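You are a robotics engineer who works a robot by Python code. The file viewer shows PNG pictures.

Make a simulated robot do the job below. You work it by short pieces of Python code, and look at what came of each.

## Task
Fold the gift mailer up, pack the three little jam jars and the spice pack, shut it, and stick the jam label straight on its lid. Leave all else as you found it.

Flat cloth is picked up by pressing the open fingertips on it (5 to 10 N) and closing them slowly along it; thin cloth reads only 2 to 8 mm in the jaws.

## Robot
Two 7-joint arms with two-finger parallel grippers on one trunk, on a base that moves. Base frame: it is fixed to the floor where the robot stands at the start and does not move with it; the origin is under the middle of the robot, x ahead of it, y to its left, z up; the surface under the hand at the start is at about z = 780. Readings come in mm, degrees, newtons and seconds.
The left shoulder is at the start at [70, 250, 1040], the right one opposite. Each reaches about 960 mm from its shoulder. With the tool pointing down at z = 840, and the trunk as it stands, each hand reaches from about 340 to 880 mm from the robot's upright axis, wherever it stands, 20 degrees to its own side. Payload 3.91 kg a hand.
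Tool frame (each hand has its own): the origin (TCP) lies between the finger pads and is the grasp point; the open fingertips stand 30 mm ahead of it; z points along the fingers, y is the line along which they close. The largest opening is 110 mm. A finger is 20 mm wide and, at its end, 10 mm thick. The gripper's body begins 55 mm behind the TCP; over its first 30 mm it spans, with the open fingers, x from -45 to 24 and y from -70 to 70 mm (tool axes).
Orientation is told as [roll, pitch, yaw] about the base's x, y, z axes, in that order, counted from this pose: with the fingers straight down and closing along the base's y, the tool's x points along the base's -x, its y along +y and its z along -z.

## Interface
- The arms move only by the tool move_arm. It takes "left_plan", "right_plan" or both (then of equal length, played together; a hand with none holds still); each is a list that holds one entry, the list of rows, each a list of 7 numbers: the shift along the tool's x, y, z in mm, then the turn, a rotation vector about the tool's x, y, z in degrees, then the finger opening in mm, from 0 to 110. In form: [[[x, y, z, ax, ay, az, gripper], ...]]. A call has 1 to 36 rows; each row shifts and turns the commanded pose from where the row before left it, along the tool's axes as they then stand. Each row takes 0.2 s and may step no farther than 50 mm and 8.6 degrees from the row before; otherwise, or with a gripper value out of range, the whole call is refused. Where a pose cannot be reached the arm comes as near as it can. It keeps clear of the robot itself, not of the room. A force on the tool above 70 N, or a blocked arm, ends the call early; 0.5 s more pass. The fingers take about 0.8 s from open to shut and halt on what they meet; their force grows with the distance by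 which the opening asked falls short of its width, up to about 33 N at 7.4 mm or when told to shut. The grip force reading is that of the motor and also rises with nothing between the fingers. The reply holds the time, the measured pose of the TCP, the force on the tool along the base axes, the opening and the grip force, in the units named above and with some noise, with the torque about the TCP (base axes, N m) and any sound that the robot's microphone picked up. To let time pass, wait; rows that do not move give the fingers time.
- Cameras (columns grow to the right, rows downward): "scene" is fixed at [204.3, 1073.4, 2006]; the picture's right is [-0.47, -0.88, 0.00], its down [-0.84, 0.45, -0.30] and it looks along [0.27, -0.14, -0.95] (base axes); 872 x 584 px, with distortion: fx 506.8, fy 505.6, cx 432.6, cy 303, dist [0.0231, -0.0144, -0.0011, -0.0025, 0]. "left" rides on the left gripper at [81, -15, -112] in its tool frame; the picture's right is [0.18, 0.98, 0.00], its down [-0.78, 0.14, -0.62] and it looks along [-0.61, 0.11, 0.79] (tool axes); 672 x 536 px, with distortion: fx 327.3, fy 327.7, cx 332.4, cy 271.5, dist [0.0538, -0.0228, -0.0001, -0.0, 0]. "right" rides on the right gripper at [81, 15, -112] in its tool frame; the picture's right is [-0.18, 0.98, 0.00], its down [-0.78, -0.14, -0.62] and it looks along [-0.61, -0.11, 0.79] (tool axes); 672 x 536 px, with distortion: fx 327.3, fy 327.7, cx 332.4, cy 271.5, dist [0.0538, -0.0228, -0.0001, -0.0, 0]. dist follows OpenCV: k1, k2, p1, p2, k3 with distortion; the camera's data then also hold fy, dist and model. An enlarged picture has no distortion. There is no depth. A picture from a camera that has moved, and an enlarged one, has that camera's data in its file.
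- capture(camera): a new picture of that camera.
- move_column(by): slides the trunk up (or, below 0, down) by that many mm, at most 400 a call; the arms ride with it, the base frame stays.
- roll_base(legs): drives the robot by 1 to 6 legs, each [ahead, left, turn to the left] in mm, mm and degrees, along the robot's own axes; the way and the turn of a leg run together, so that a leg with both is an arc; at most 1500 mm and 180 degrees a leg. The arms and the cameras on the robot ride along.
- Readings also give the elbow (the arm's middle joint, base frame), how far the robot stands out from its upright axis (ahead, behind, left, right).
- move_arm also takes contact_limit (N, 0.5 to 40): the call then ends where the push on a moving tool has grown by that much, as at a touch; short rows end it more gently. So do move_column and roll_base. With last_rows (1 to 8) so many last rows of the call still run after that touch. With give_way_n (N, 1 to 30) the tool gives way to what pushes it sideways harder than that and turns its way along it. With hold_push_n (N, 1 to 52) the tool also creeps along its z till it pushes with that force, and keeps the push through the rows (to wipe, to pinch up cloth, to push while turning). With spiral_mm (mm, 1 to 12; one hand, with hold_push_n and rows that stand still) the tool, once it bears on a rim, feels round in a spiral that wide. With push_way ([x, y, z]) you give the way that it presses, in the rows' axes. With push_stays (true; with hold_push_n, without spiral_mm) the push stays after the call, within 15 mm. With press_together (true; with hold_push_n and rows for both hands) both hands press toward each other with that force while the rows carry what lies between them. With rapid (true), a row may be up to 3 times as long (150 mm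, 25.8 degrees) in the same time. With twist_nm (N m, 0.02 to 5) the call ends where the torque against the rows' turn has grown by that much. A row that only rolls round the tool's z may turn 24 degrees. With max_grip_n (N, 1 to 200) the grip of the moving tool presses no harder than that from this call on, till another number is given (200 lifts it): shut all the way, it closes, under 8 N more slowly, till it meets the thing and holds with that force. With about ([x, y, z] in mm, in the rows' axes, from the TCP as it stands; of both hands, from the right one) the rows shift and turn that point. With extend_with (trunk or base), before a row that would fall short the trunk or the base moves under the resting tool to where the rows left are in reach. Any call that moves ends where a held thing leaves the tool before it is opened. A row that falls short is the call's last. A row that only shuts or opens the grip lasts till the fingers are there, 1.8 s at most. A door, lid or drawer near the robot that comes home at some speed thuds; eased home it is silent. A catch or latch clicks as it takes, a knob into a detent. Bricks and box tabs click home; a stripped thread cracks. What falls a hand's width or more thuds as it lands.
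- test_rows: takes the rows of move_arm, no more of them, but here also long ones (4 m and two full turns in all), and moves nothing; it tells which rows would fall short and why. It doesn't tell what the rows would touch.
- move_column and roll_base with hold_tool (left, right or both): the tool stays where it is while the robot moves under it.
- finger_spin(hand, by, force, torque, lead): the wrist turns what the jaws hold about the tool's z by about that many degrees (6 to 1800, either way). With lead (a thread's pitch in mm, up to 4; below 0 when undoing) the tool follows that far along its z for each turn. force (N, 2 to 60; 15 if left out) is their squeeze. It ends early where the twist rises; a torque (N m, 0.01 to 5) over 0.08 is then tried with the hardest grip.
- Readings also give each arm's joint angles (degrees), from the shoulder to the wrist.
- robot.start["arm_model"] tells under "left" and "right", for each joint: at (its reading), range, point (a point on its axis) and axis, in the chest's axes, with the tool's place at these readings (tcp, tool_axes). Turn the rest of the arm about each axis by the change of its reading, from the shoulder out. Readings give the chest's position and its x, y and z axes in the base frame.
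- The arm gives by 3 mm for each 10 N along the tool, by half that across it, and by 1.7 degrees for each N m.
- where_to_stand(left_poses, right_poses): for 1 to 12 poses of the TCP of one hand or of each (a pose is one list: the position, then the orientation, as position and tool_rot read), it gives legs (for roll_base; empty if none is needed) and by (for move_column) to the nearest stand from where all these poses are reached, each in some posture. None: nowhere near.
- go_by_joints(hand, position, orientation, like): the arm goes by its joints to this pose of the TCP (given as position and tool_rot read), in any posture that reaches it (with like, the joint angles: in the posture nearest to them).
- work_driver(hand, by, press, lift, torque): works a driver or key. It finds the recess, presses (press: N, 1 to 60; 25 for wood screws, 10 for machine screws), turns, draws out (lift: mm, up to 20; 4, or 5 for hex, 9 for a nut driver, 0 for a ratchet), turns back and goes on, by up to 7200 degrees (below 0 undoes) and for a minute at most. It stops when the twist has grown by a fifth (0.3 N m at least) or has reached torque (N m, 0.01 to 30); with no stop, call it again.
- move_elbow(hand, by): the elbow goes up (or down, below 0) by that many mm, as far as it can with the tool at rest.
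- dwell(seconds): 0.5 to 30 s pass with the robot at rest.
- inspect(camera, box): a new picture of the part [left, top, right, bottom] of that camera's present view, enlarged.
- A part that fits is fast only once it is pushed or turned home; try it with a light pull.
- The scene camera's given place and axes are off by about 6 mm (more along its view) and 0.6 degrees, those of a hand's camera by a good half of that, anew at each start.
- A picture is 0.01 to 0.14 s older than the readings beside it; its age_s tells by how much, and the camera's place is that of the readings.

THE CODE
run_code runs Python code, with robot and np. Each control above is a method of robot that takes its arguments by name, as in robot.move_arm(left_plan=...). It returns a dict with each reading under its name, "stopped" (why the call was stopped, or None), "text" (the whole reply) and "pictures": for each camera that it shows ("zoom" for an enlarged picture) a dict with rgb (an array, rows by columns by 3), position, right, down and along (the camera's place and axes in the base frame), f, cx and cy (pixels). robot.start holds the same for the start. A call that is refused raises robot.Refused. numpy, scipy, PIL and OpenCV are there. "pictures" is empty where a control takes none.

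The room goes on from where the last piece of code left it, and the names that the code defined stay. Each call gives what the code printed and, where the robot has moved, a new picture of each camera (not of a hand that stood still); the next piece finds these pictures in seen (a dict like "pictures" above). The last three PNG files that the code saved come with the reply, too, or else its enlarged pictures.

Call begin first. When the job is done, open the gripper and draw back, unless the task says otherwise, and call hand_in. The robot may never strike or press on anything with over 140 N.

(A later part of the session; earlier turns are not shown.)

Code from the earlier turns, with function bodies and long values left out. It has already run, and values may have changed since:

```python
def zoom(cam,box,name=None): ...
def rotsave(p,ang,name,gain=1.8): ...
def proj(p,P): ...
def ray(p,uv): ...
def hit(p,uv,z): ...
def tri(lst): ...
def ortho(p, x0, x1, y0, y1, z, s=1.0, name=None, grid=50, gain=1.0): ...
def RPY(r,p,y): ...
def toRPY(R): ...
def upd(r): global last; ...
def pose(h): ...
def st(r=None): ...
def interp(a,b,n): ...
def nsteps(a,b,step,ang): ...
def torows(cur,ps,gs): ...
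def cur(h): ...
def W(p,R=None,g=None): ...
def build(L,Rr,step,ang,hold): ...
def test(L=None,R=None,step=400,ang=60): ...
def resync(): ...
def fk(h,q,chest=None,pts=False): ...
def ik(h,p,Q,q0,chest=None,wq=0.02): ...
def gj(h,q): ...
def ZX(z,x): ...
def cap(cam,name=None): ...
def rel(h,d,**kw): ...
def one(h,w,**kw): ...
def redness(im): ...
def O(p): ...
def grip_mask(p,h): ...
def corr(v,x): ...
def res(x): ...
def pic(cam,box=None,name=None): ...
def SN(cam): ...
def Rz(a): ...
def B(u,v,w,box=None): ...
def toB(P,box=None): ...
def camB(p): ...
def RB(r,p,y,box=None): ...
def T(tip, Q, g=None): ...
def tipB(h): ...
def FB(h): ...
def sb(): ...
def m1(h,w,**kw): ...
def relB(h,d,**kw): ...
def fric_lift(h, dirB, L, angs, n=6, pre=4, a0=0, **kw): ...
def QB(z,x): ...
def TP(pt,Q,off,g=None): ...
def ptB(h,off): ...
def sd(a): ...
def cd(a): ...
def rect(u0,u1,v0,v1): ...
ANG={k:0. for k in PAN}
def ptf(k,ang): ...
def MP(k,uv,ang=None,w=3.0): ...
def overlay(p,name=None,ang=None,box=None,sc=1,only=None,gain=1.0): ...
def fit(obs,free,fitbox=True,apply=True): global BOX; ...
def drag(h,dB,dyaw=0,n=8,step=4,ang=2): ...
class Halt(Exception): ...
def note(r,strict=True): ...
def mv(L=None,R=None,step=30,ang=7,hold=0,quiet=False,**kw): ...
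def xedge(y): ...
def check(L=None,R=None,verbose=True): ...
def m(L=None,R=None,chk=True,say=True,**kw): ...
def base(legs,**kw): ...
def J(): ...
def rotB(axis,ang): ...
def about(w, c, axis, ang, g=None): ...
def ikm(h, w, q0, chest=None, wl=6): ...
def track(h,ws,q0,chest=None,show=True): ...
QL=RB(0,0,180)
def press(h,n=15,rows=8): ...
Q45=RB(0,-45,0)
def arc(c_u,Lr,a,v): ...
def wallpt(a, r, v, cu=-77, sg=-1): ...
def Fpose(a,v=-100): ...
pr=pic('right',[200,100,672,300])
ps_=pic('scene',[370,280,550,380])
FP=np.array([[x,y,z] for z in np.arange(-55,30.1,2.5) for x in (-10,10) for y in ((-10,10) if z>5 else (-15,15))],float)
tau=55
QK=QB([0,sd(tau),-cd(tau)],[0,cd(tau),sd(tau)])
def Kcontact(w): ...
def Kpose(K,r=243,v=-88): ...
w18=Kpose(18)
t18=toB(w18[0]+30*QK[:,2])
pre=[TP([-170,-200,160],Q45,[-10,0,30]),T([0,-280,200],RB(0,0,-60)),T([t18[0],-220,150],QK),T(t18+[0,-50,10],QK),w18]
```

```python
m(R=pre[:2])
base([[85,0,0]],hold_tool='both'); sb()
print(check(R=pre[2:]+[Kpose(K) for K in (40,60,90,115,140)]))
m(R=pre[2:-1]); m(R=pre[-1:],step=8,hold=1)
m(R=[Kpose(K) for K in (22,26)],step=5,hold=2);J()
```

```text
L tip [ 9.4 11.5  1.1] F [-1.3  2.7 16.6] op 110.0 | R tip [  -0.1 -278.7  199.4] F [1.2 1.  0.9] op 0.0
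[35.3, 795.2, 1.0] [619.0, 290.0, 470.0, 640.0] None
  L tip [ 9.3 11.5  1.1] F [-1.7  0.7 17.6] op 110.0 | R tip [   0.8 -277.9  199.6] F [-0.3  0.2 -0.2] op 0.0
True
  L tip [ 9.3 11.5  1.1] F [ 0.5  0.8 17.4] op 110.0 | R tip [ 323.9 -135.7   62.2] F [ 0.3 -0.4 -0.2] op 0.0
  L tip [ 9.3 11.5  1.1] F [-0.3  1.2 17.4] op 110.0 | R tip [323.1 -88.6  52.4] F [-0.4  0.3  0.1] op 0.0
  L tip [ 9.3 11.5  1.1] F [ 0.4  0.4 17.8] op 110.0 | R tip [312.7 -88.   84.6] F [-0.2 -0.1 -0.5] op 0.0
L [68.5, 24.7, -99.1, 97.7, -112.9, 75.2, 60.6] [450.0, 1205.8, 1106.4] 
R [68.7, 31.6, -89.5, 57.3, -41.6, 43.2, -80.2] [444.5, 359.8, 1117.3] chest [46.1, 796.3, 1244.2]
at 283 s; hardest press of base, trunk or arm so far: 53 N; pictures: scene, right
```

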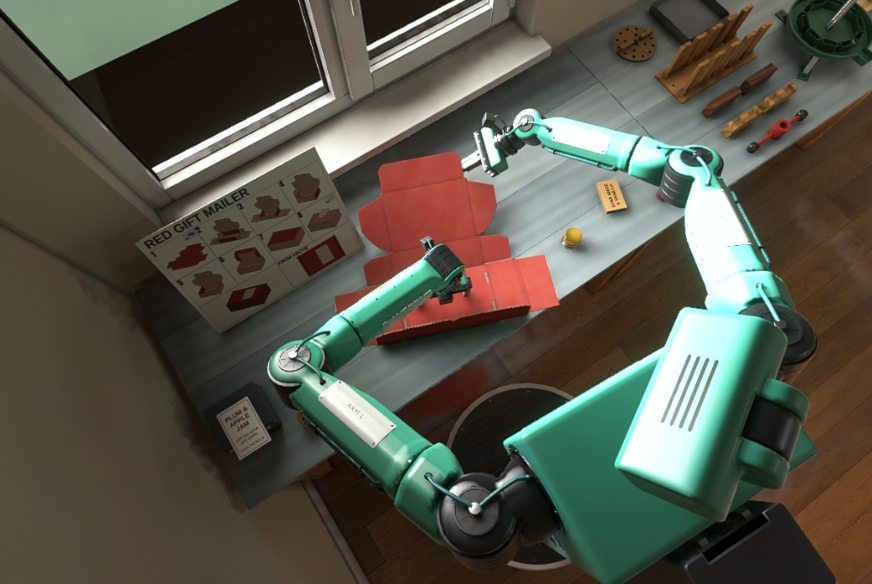

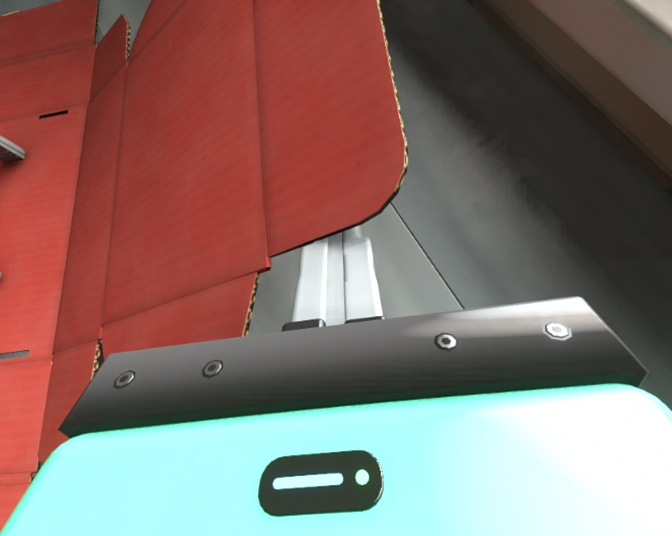

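```python
relB('left',[0,0,15],step=4,hold=1)
QL2=RB(0,0,270)
m(L=[T([5,20,95],QL,80),T([0,60,95],RB(0,0,225)),T([-5,88,95],QL2),T([-5,88,7],QL2)],step=20)
press('left',20)
m(R=[Kpose(K) for K in range(30,61,5)],step=12,hold=2)
m(R=[Kpose(K) for K in range(65,91,5)],step=12,hold=2)
pr=pic('right');overlay(pr,'a.png',ang={'K':90,'F':93})
m(R=[Kpose(K) for K in range(85,39,-5)],step=15,hold=2)
```

```text
L tip [ 7.5 11.1  6.8] F [ 1.3  0.6 -0.6] op 109.6 | R tip [313.  -87.7  84.5] F [ 0.5  0.9 -0.4] op 0.0
  L tip [-7.  87.8  3. ] F [0.8 2.2 6.5] op 79.8 | R tip [312.  -87.1  85.9] F [ 0.   0.6 -0.1] op 0.0
  L tip [-7.  87.8  2.9] F [-4.4  2.1 20.1] op 79.8 | R tip [311.5 -87.   85.9] F [ 0.7  0.2 -0.5] op 0.0
  L tip [-6.9 87.7  2.9] F [-2.6  2.2 21.2] op 79.8 | R tip [215.1 -87.9 188. ] F [ 1.  -0.8  0.3] op 0.0
  L tip [-6.9 87.7  2.9] F [-2.8  2.2 21. ] op 79.8 | R tip [ 93.2 -87.7 224.3] F [1.  0.2 0.7] op 0.0
  L tip [-6.9 87.7  2.9] F [-1.7  1.1 19.7] op 79.8 | R tip [278.1 -88.8 134.8] F [-0.6 -0.9 -0.4] op 0.0
at 302 s; hardest press of base, trunk or arm so far: 53 N; pictures: scene, right, left, a.png
```

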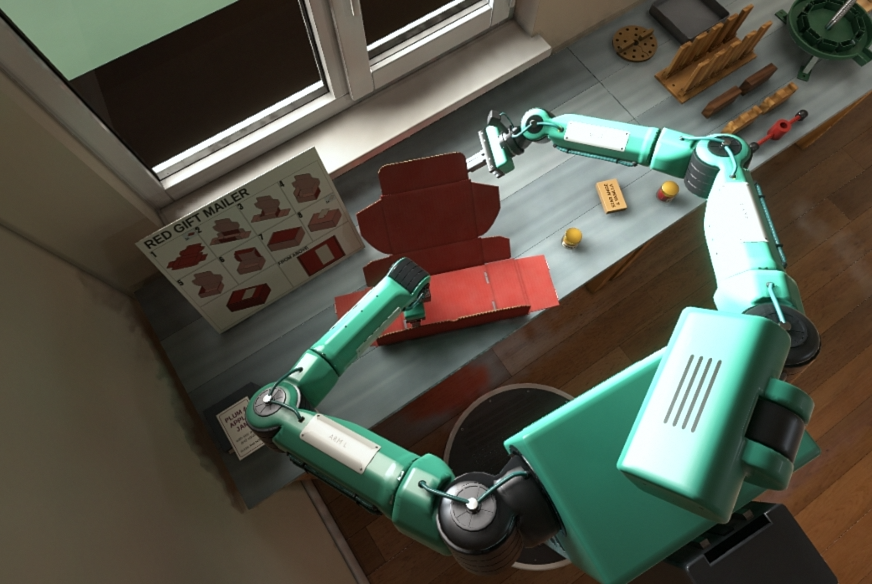

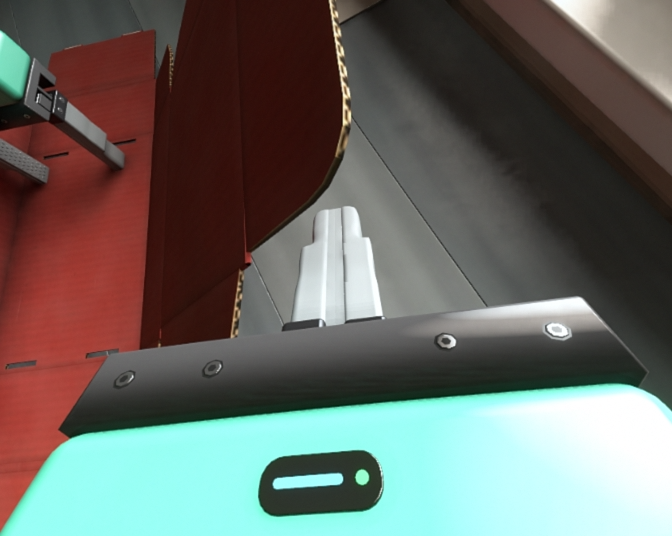

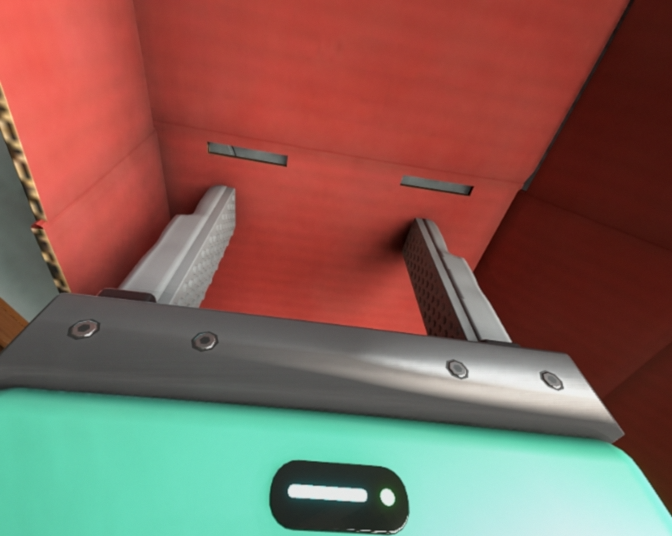

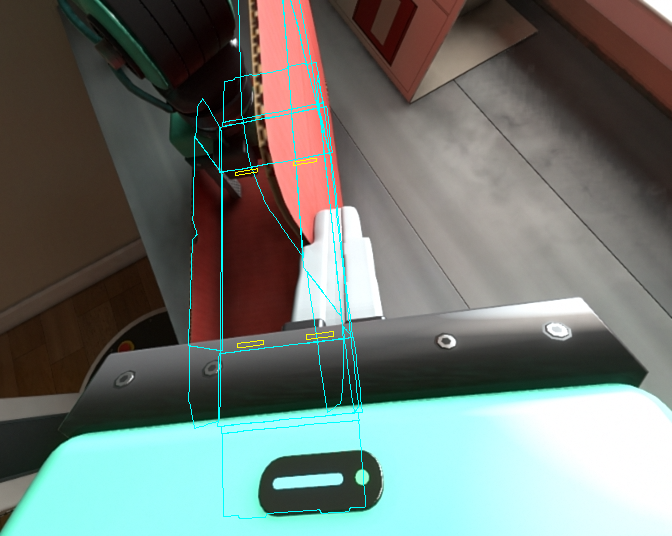

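```python
m(R=[Kpose(44)],step=8)
relB('left',[0,0,20],step=4,hold=1)
m(L=[T([0,250,25],QL2),T([0,250,25],QL2,105)],step=20,hold=2)
m(L=[T([0,250,7],QL2)],step=8)
press('left',25)
print(check(R=[Kpose(K) for K in (60,90,115,140)]))
m(R=[Kpose(K) for K in range(50,101,5)],step=12,hold=2)
m(R=[Kpose(K) for K in range(105,131,5)],step=12,hold=3)
pic('scene',[320,150,570,400],'b.png')
m(R=[Kpose(K) for K in range(125,64,-5)],step=15,hold=2)
pr=pic('right');overlay(pr,'a.png',ang={'K':85,'F':93},sc=2);
```

```text
L tip [-6.9 87.7  2.9] F [-1.3  1.8 20.3] op 79.8 | R tip [267.1 -86.9 146.7] F [-0.4 -0.  -0.2] op 0.0
  L tip [-6.5 89.1 12.7] F [ 0.9 -0.6 -0.2] op 79.8 | R tip [269.9 -86.9 145.6] F [ 0.3 -0.6  0.1] op 0.0
  L tip [  0.  252.2  14.9] F [ 0.3 -0.  -0.1] op 104.9 | R tip [269.4 -86.9 145.6] F [ 0.8 -0.9  0.5] op 0.0
  L tip [  0.8 251.5   1.9] F [-0.4  0.7 10.6] op 104.7 | R tip [267.5 -86.8 146.7] F [-0.5  0.1 -0.3] op 0.0
  L tip [  0.8 251.5   1.7] F [-4.4  2.2 25. ] op 104.7 | R tip [267.2 -87.1 146.7] F [-0.1 -0.1  0.1] op 0.0
True
  L tip [  1.  251.4   1.7] F [-4.5  2.  25.6] op 104.8 | R tip [ 44.9 -88.6 249.5] F [ 0.1  0.1 -0.6] op 0.0
  L tip [  1.  251.4   1.7] F [-4.7  2.5 26.3] op 104.8 | R tip [-69.1 -88.1 196. ] F [0.6 0.6 0.7] op 0.0
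  L tip [  1.1 251.4   1.7] F [-4.7  2.7 25.1] op 105.1 | R tip [195.3 -87.7 196.6] F [-0.1  0.3  0.2] op 0.0
at 326 s; hardest press of base, trunk or arm so far: 53 N; pictures: scene, right, left, b.png, a.png
```

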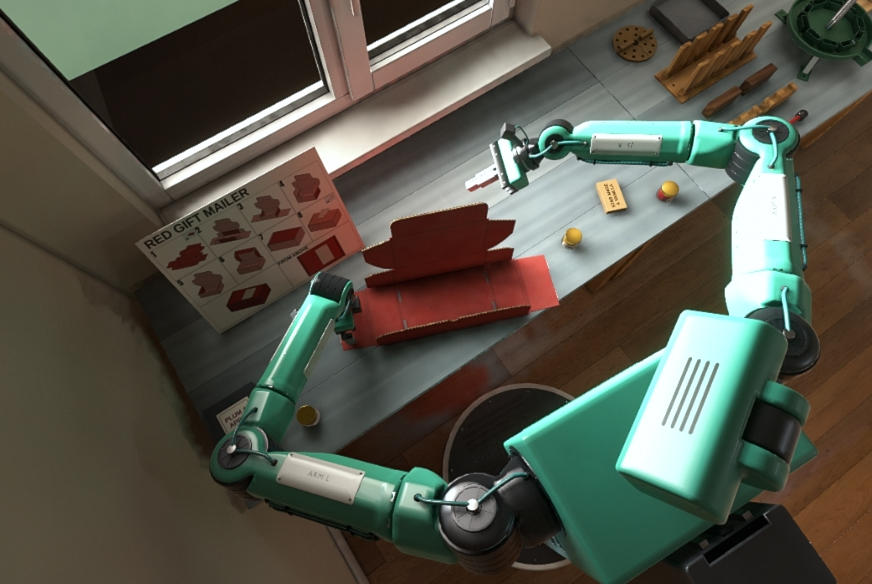

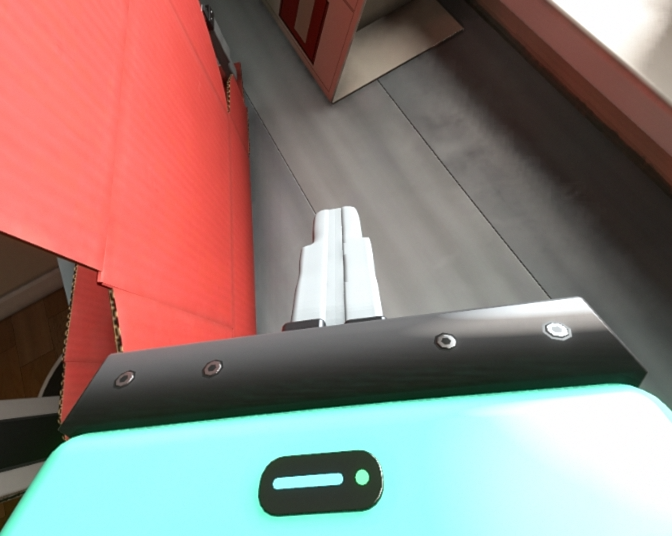

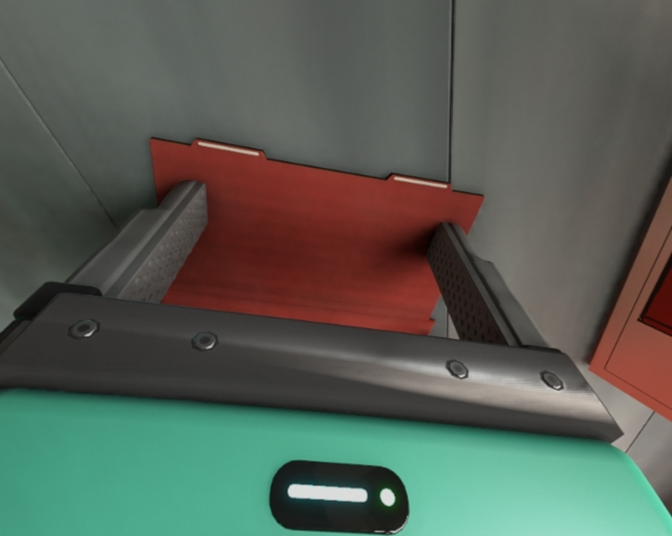

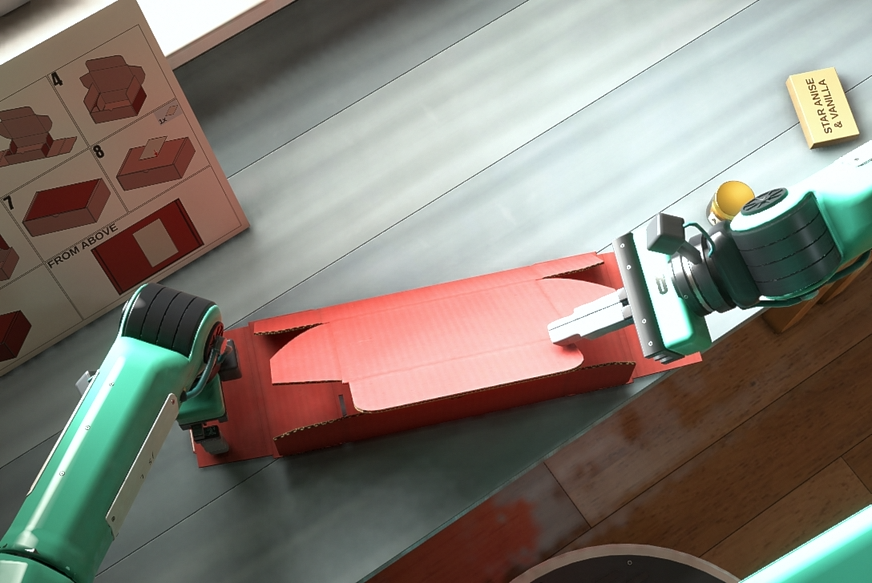

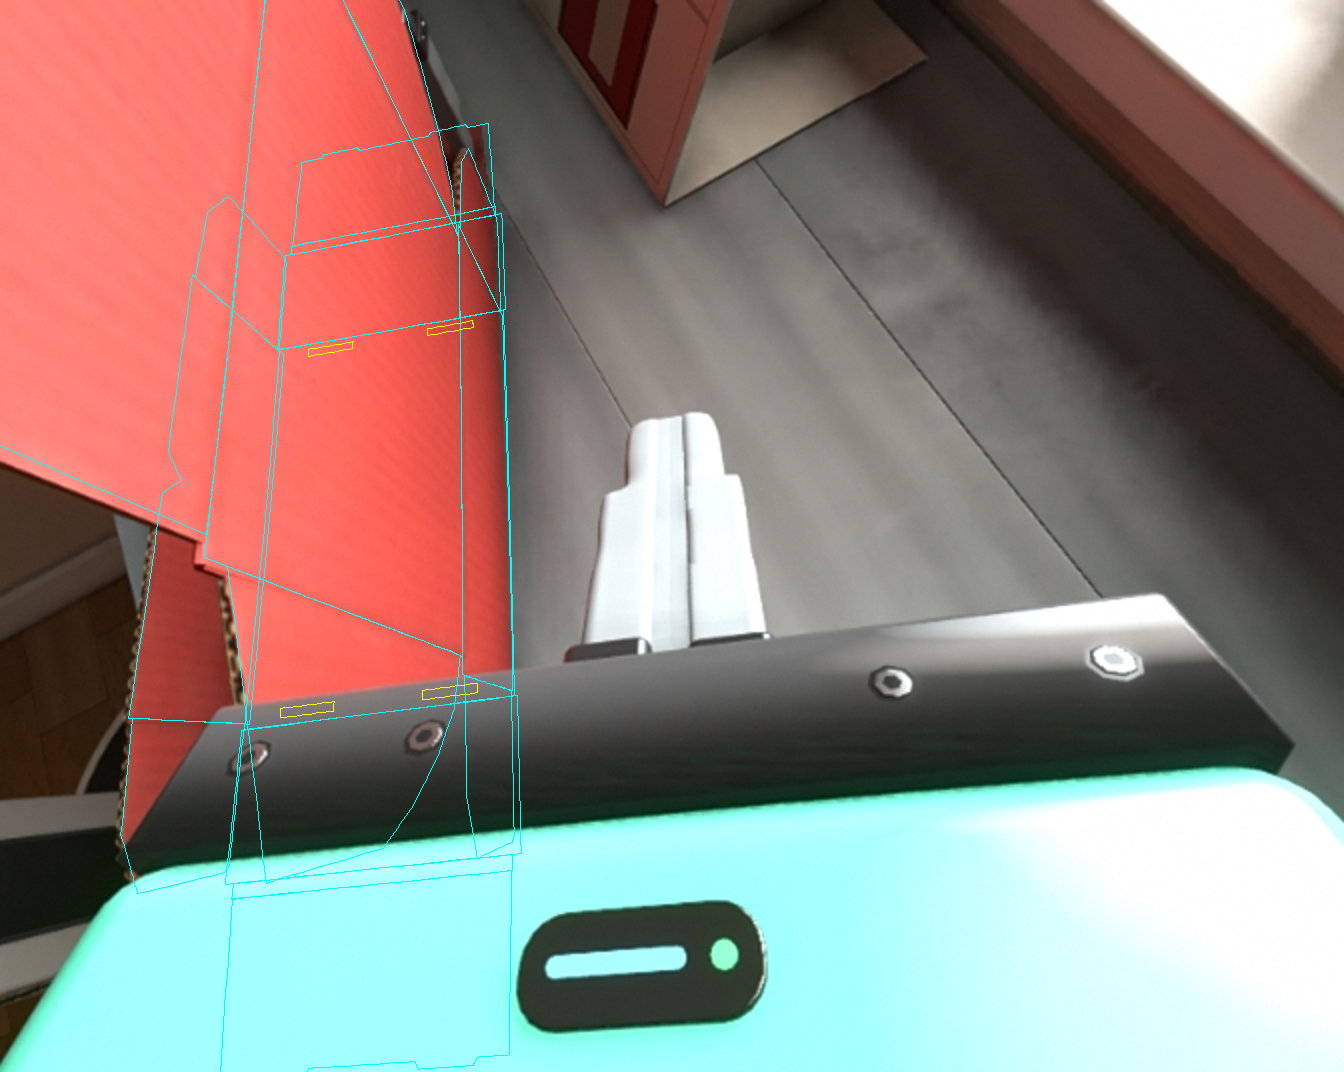

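```python
m(R=[Kpose(K) for K in list(range(70,131,5))+[133]],step=15,hold=3)
m(R=[Kpose(K) for K in range(125,69,-5)],step=15,hold=2)
m(R=[T([150,-260,230],QK)],hold=2)
ANG['K']=90
pr=pic('right');overlay(pr,'a.png',sc=2);
ps_=pic('scene',[340,180,560,360]);overlay(ps_,'b.png');
```

```text
L tip [  1.2 251.4   1.7] F [-5.2  3.1 25.8] op 105.1 | R tip [-77.6 -86.9 189.6] F [1.  1.  0.8] op 0.0
  L tip [  1.3 251.3   1.7] F [-3.7  3.4 25.5] op 105.2 | R tip [175.9 -87.2 206.3] F [-0.2 -0.6  0.1] op 0.0
  L tip [  1.3 251.2   1.7] F [-4.2  3.3 25.8] op 105.2 | R tip [ 148.6 -261.2  231.1] F [-0.8 -0.8 -0.3] op 0.0
at 340 s; hardest press of base, trunk or arm so far: 53 N; pictures: scene, right, a.png, b.png
```

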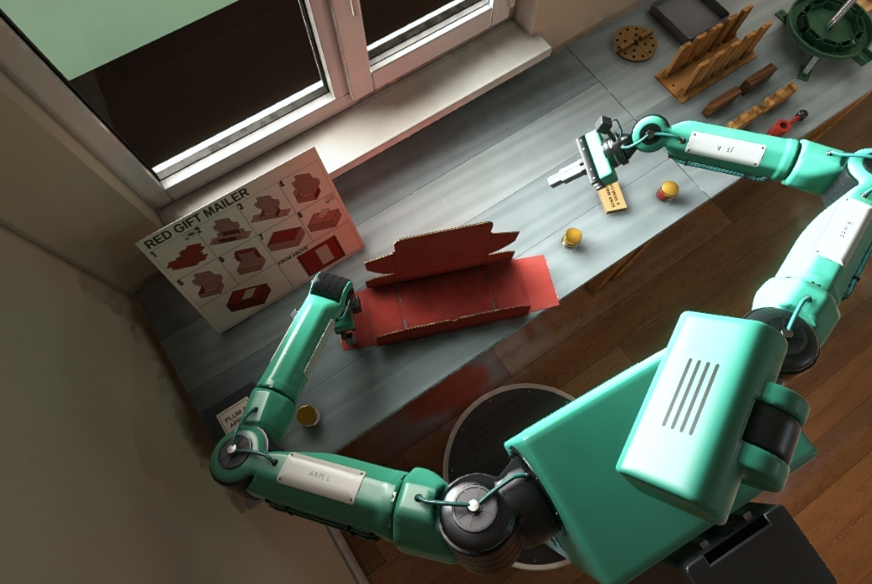

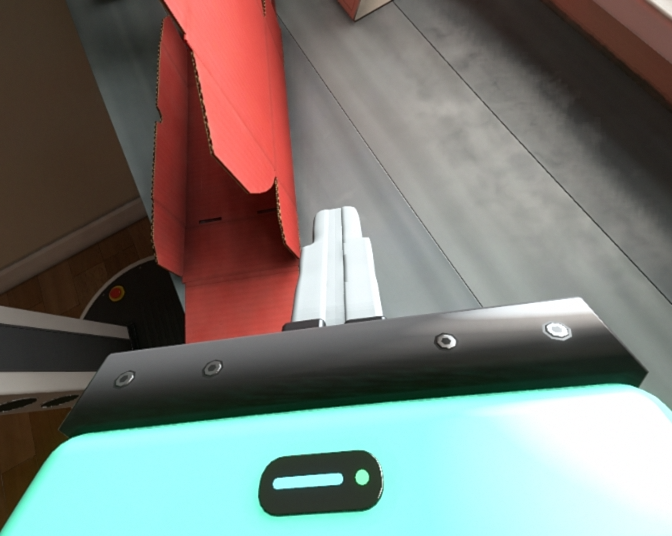

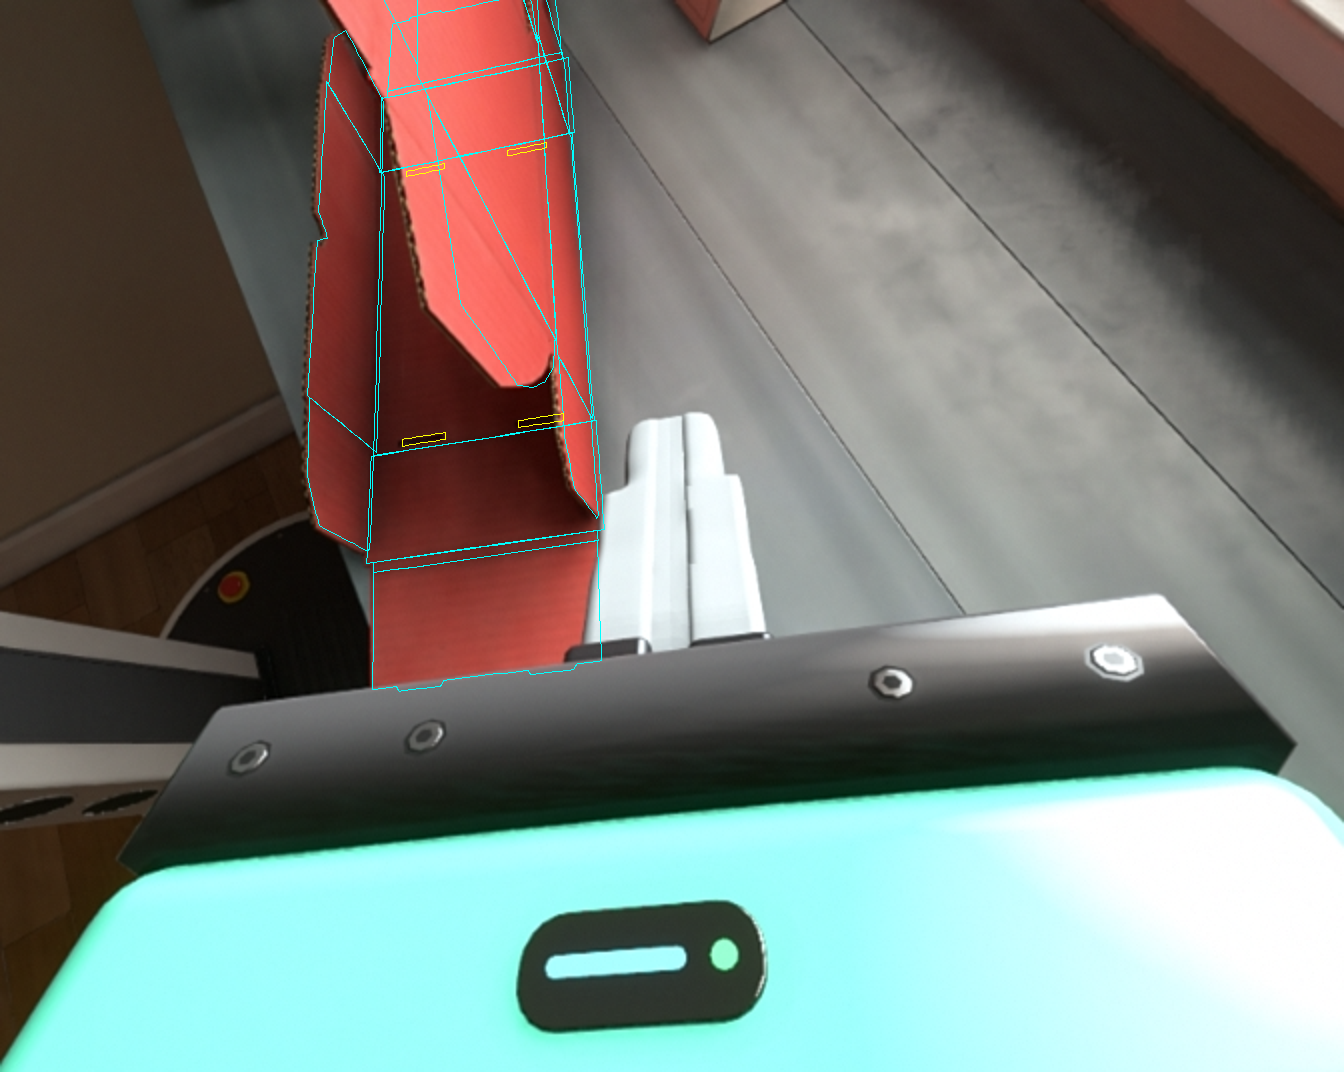

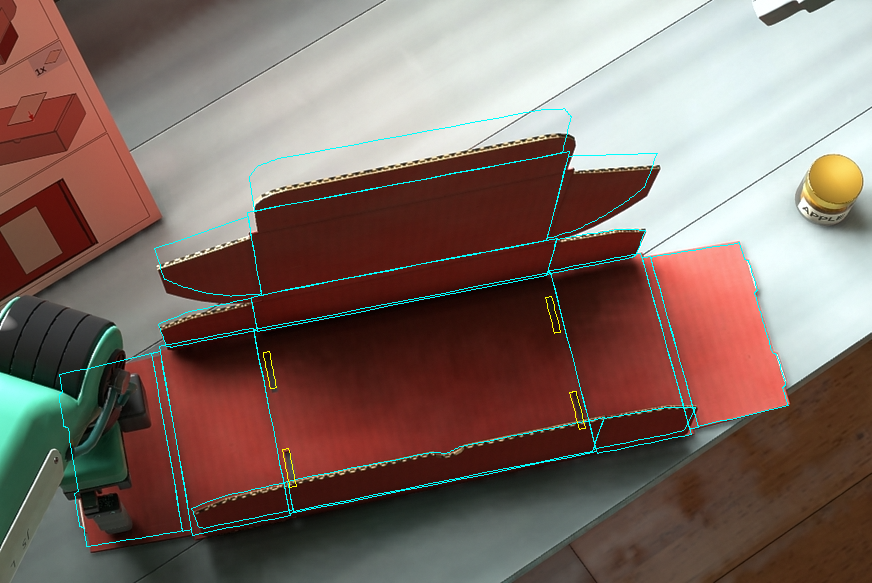

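```python
fit([(ps_,'dl',(273,177.5),(158,267)),(ps_,'dr',(273,-177.5),(659,169)),(ps_,'eKr',(134,-192),(645,232)),(ps_,'eKl',(134,192),(160,329)),(ps_,'Ir',(71,-279),(740,242)),(ps_,'Ir',(-71,-279),(788,403)),(ps_,'Il',(-71,279),(90,551)),(ps_,'eFl',(-135,192),(193,511)),(ps_,'eFr',(-135,-192),(696,409))],['K','lid','F'])
def Kback(K,r=243,v=-88):
    a=K+5
    for i in range(3):
        w=T([77+r*cd(a),v,1.5+r*sd(a)],QK,0)
        P=np.array([toB(w[0]+w[1]@q) for q in FP]); P=P[P[:,1]>-106]
        rr=np.hypot(P[:,0]-77,P[:,2]-1.5); aa=np.degrees(np.arctan2(P[:,2]-1.5,P[:,0]-77)-1.5/rr); j=aa.argmin()
        a+=K-aa[j]; r+=(243-rr[j])*0.8
    return T([77+r*cd(a),v,1.5+r*sd(a)],QK,0)
t0=toB(Kback(102)[0]+30*QK[:,2]);print(t0)
m(R=[T([t0[0],-260,t0[2]+20],QK),T(t0+[0,-40,10],QK),Kback(102)],step=20)
m(R=[Kback(K) for K in range(95,54,-5)],step=12,hold=4)
m(R=[Kback(K) for K in range(60,103,6)],step=12,hold=3)
ps_=pic('scene',[340,180,560,360]);overlay(ps_,'b.png');
```

```text
box [541.2 852.1 -16. ] {'K': 91.7, 'lid': 2.7, 'F': 92.1} res [0.3 1.3 0.4 0.6 1.  1.1 1.3 0.9 1.2]
[ 10.2 -88.  215. ]
  L tip [  4.2 251.5   1.7] F [-2.3  3.4 23.4] op 105.2 | R tip [  9.9 -86.3 216.7] F [ 0.   0.2 -0.1] op 0.0
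  L tip [  3.7 251.8   2.7] F [-4.   2.1 24.9] op 105.2 | R tip [204.8 -87.2 210.6] F [-0.2  0.9  0.7] op 0.0
  L tip [  3.7 251.8   2.7] F [-3.9  3.2 25.8] op 105.2 | R tip [  8.7 -86.7 214. ] F [ 0.   0.2 -0.1] op 0.0
at 355 s; hardest press of base, trunk or arm so far: 53 N; pictures: scene, right, b.png
```

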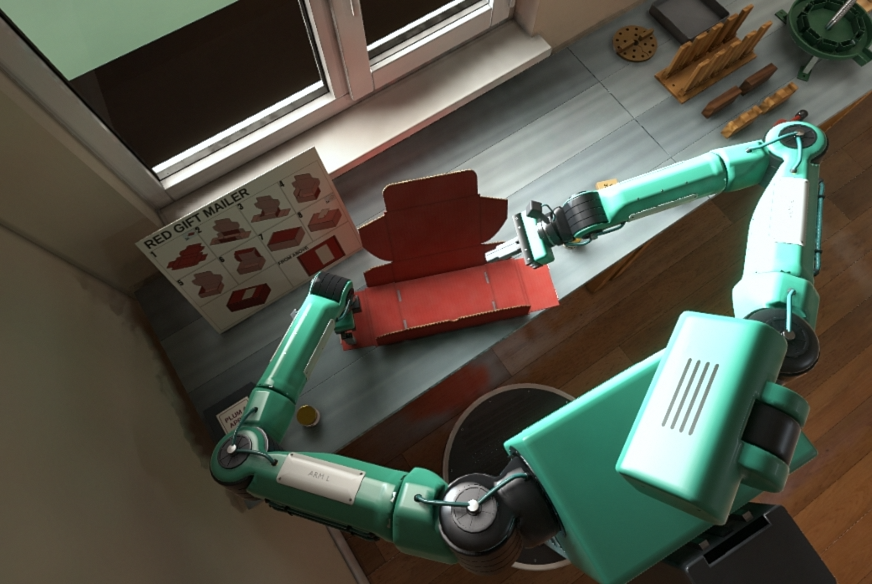

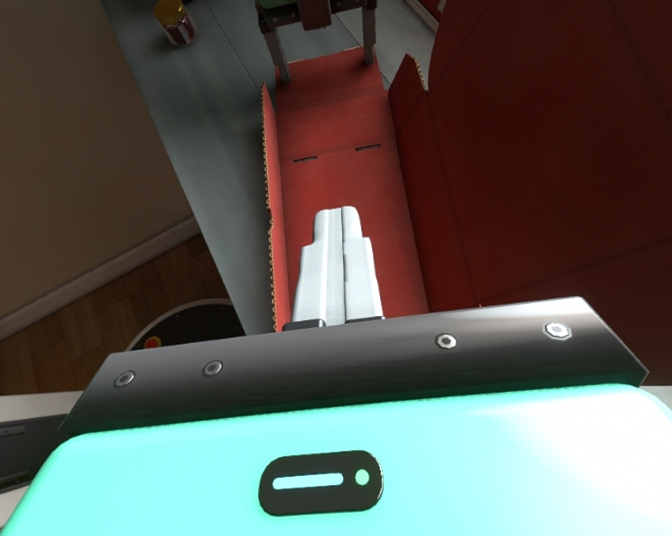

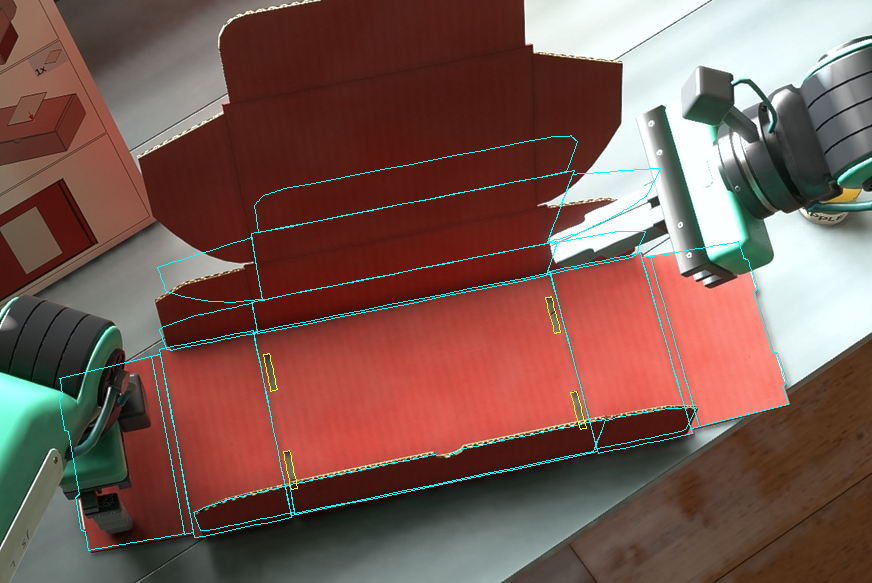

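```python
t1=toB(Kpose(50)[0]+30*QK[:,2])
m(R=[T([10,-230,250],QK),T([t1[0],-230,t1[2]+30],QK),T(t1+[0,-40,10],QK),Kpose(50)],step=25)
m(R=[Kpose(K) for K in range(55,101,5)],step=15,hold=3)
m(R=[Kpose(K) for K in range(95,54,-5)],step=15,hold=3)
ps_=pic('scene',[340,160,560,360]);overlay(ps_,'b.png',ang={'K':65,'F':92});
```

```text
L tip [  3.7 251.8   2.7] F [-2.   3.  25.3] op 105.2 | R tip [247.4 -87.2 163.8] F [-0.1 -0.3  0. ] op 0.0
  L tip [  3.7 251.7   2.7] F [-1.4  1.9 26.3] op 105.2 | R tip [ 45.5 -88.7 246.9] F [0.5 0.2 0.3] op 0.0
  L tip [  3.7 251.8   2.7] F [-2.4  1.6 24.6] op 105.2 | R tip [231.8 -87.1 175.5] F [-0.1 -1.3  0.5] op 0.0
at 370 s; hardest press of base, trunk or arm so far: 53 N; pictures: scene, right, b.png
```

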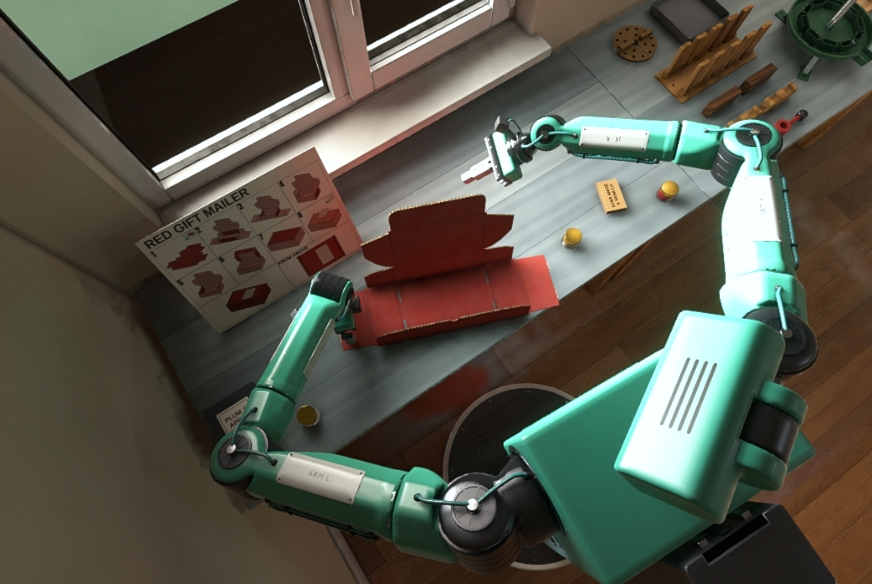

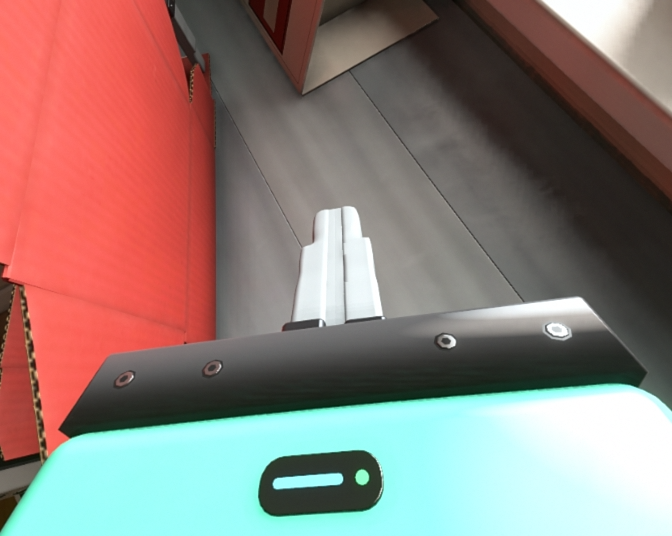

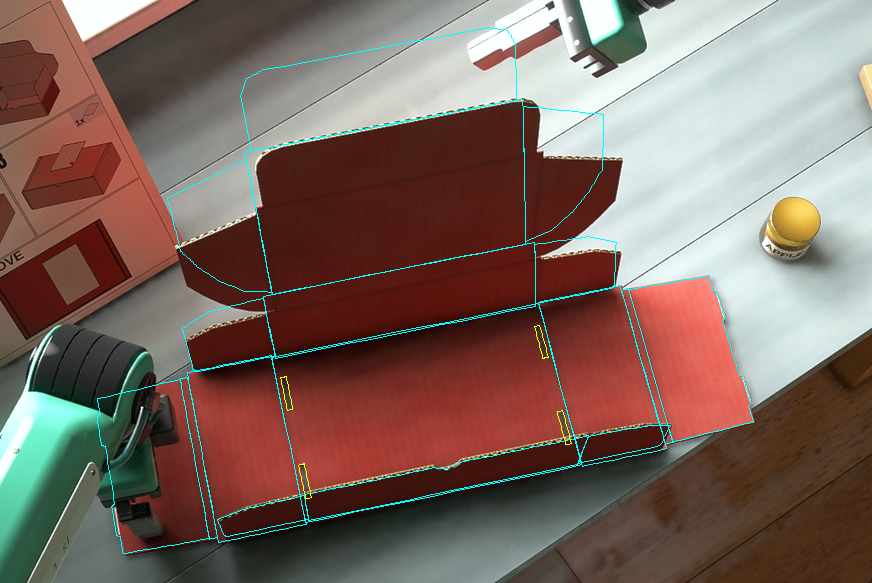

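```python
m(R=[Kpose(K) for K in list(range(65,111,5))+[114]],step=15,hold=3)
m(R=[Kpose(K) for K in range(105,69,-5)],step=15,hold=3)
m(R=[T([150,-260,230],QK)],hold=2)
ps_=pic('scene',[340,180,560,360]);overlay(ps_,'b.png',ang={'K':87,'F':92,'lid':2});
pr=pic('right');overlay(pr,'a.png',sc=2,ang={'K':87,'F':92,'lid':2});
```

```text
L tip [  3.9 251.6   2.7] F [-2.1  1.5 25.1] op 105.2 | R tip [-12.3 -87.8 231.6] F [ 0.6 -0.2  0.7] op 0.0
  L tip [  3.9 251.6   2.7] F [-1.2  2.  24.8] op 105.2 | R tip [174.8 -87.5 206.4] F [-0.5 -0.2  0.1] op 0.0
  L tip [  3.9 251.6   2.7] F [-1.9  3.5 25.3] op 105.2 | R tip [ 149.9 -260.4  230.4] F [ 1.5 -0.5  0.9] op 0.0
at 382 s; hardest press of base, trunk or arm so far: 53 N; pictures: scene, right, b.png, a.png
```

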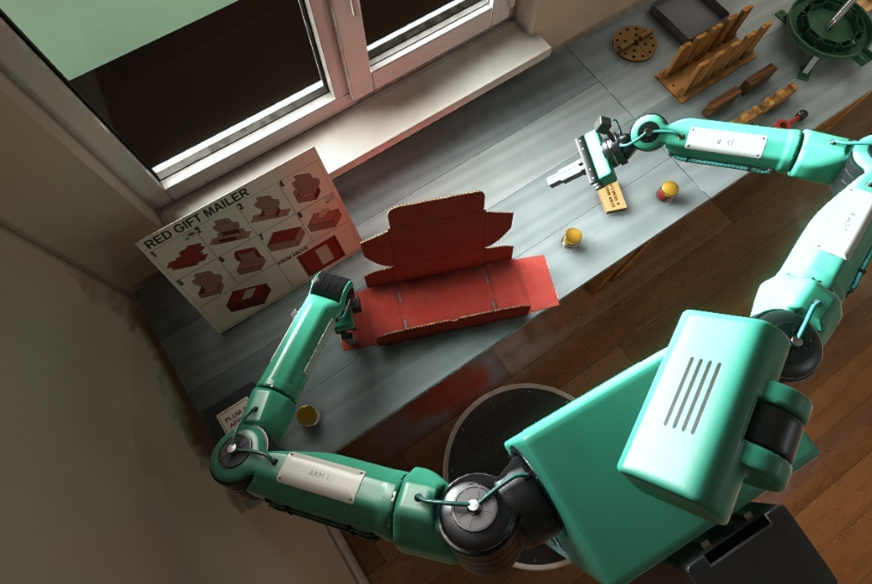

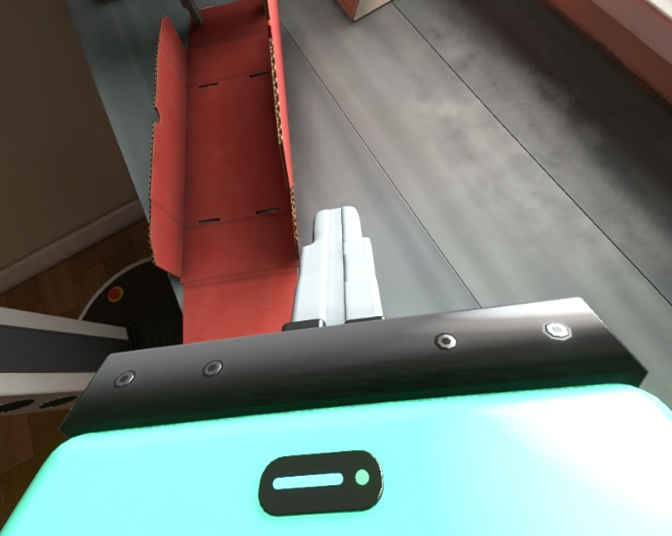

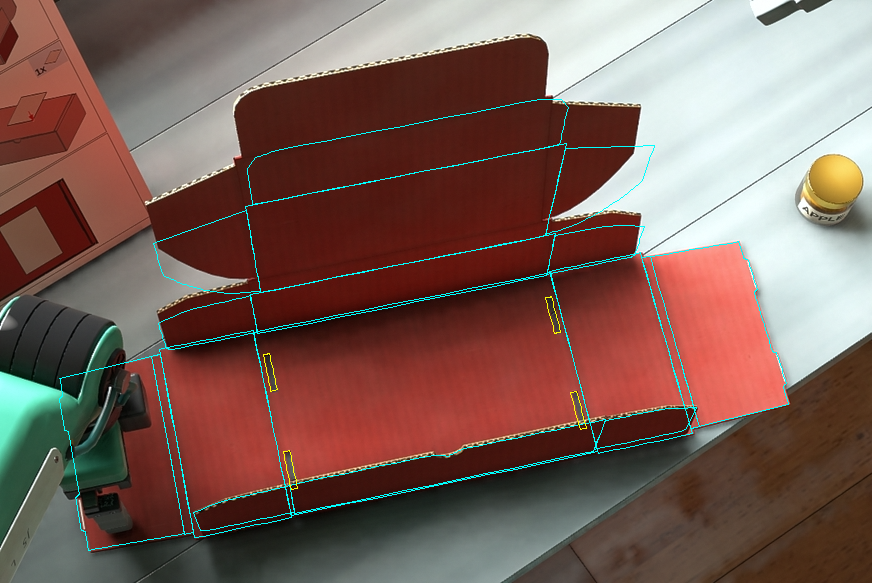

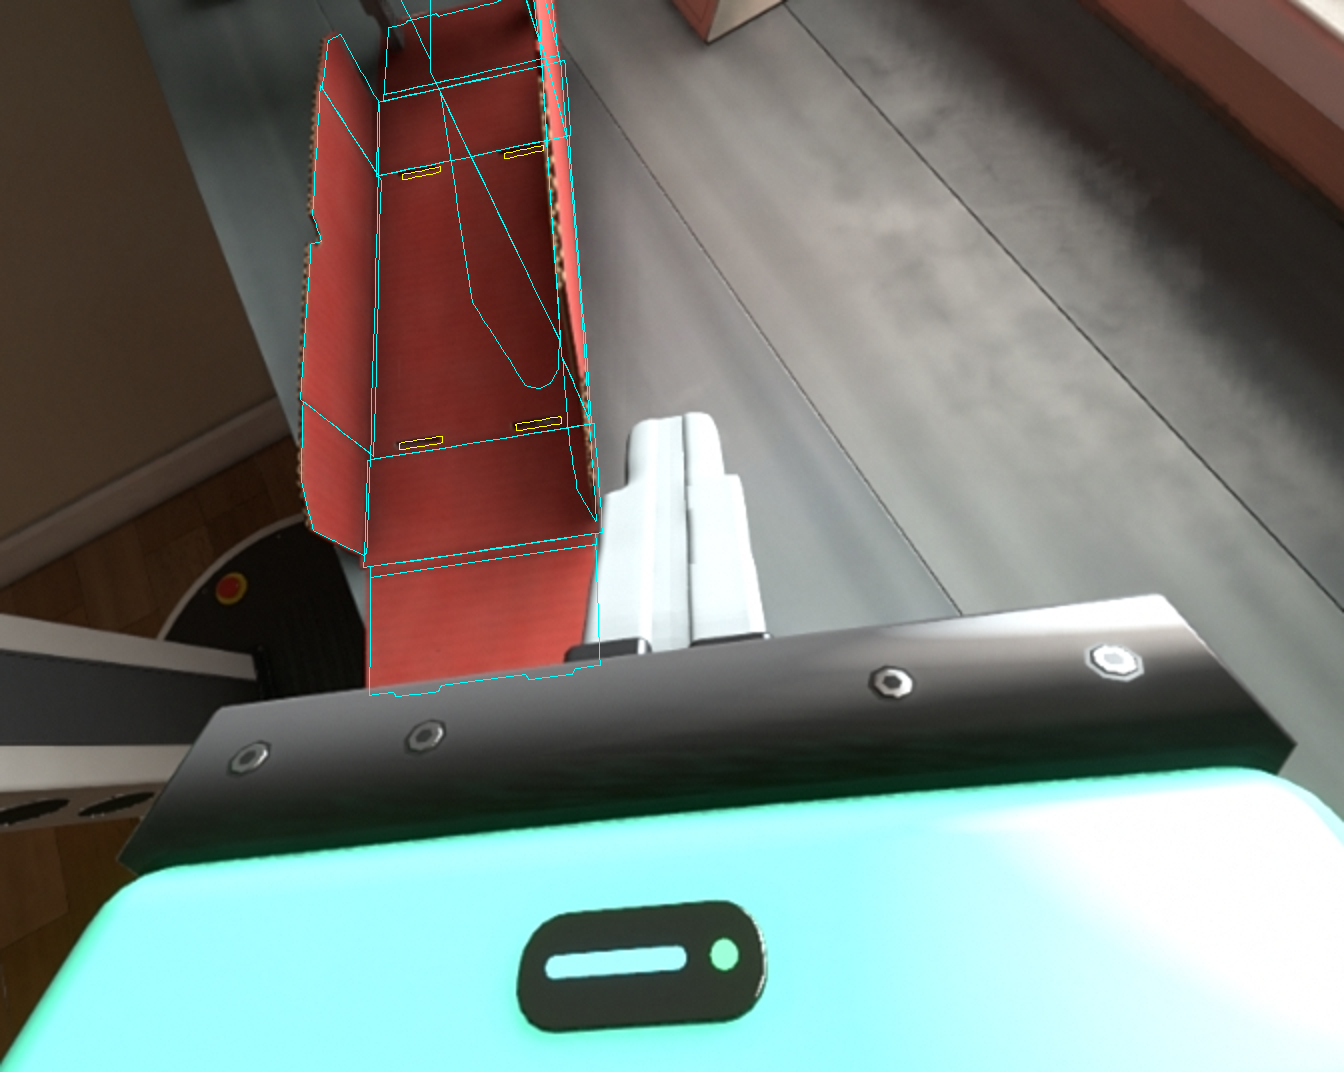

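```python
def overK(a):
    t=toB(Kpose(65)[0]+30*QK[:,2])
    m(R=[T([t[0],-230,t[2]+20],QK),T(t+[0,-40,10],QK),Kpose(65)],step=25,say=False)
    m(R=[Kpose(K) for K in list(range(70,int(a)-1,5))+[a]],step=15,hold=3)
    m(R=[Kpose(K) for K in range(120,69,-5)],step=15,hold=3,say=False)
    m(R=[T([150,-260,230],QK)],hold=2,say=False)
overK(129)
ps_=pic('scene',[340,180,560,360]);overlay(ps_,'b.png',ang={'K':87,'F':92,'lid':2});
```

```text
L tip [  4.  251.6   2.7] F [-1.9 -0.2 25.3] op 105.2 | R tip [-66.5 -87.3 198.5] F [ 0.7 -0.5  0.4] op 0.0
at 398 s; hardest press of base, trunk or arm so far: 53 N; pictures: scene, b.png
```

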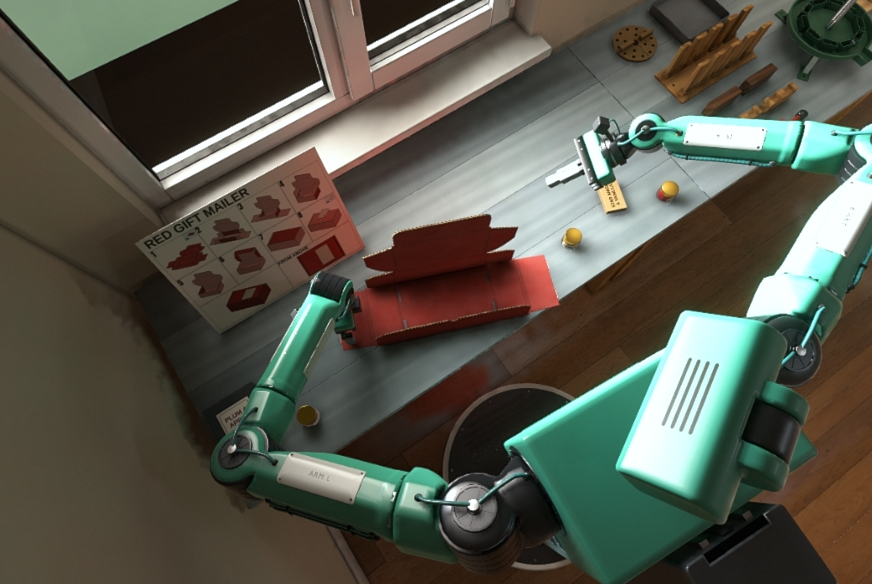

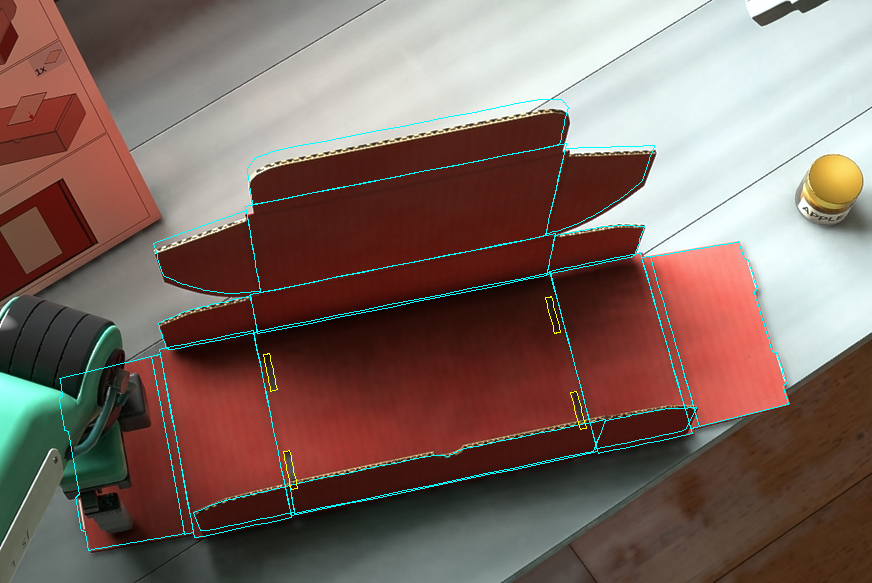

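```python
ANG.update(K=88,lid=2.5,F=92)
relB('left',[0,0,30],step=5,hold=1)
m(L=[T([-40,300,230],QL2)],say=False)
QG=RB(0,0,-90)
m(R=[T([20,-300,230],QK),T([-120,-220,200],QG,40),T([-76,-25,130],QG),T([-76,-25,95],QG)],hold=2)
pr=pic('right');overlay(pr,'a.png');J()
```

```text
L tip [  0.6 251.3  21.2] F [-0.5  0.7  0.1] op 105.2 | R tip [ 150.7 -257.1  228.5] F [-0.7 -0.3  0. ] op 0.0
TEST(16 rows): right hand would fall short: row 8, 9 (row 8: joint 4 at its end (1 is at the shoulder); short by 35.0 mm and 11.0 degrees; another posture of the arm reaches the last pose; with extend_with the robot looks for a place from which the rows are in reach)
Traceback (most recent call last):
  File "code57", line 6, in <module>
    m(R=[T([20,-300,230],QK),T([-120,-220,200],QG,40),T([-76,-25,130],QG),T([-76,-25,95],QG)],hold=2)
    ~^^^^^^^^^^^^^^^^^^^^^^^^^^^^^^^^^^^^^^^^^^^^^^^^^^^^^^^^^^^^^^^^^^^^^^^^^^^^^^^^^^^^^^^^^^^^^^^^
  File "code38", line 15, in m
    if chk and not check(L,R): raise Halt('test')
                               ^^^^^^^^^^^^^^^^^^
Halt: test
at 401 s; hardest press of base, trunk or arm so far: 53 N; pictures: scene, left
```

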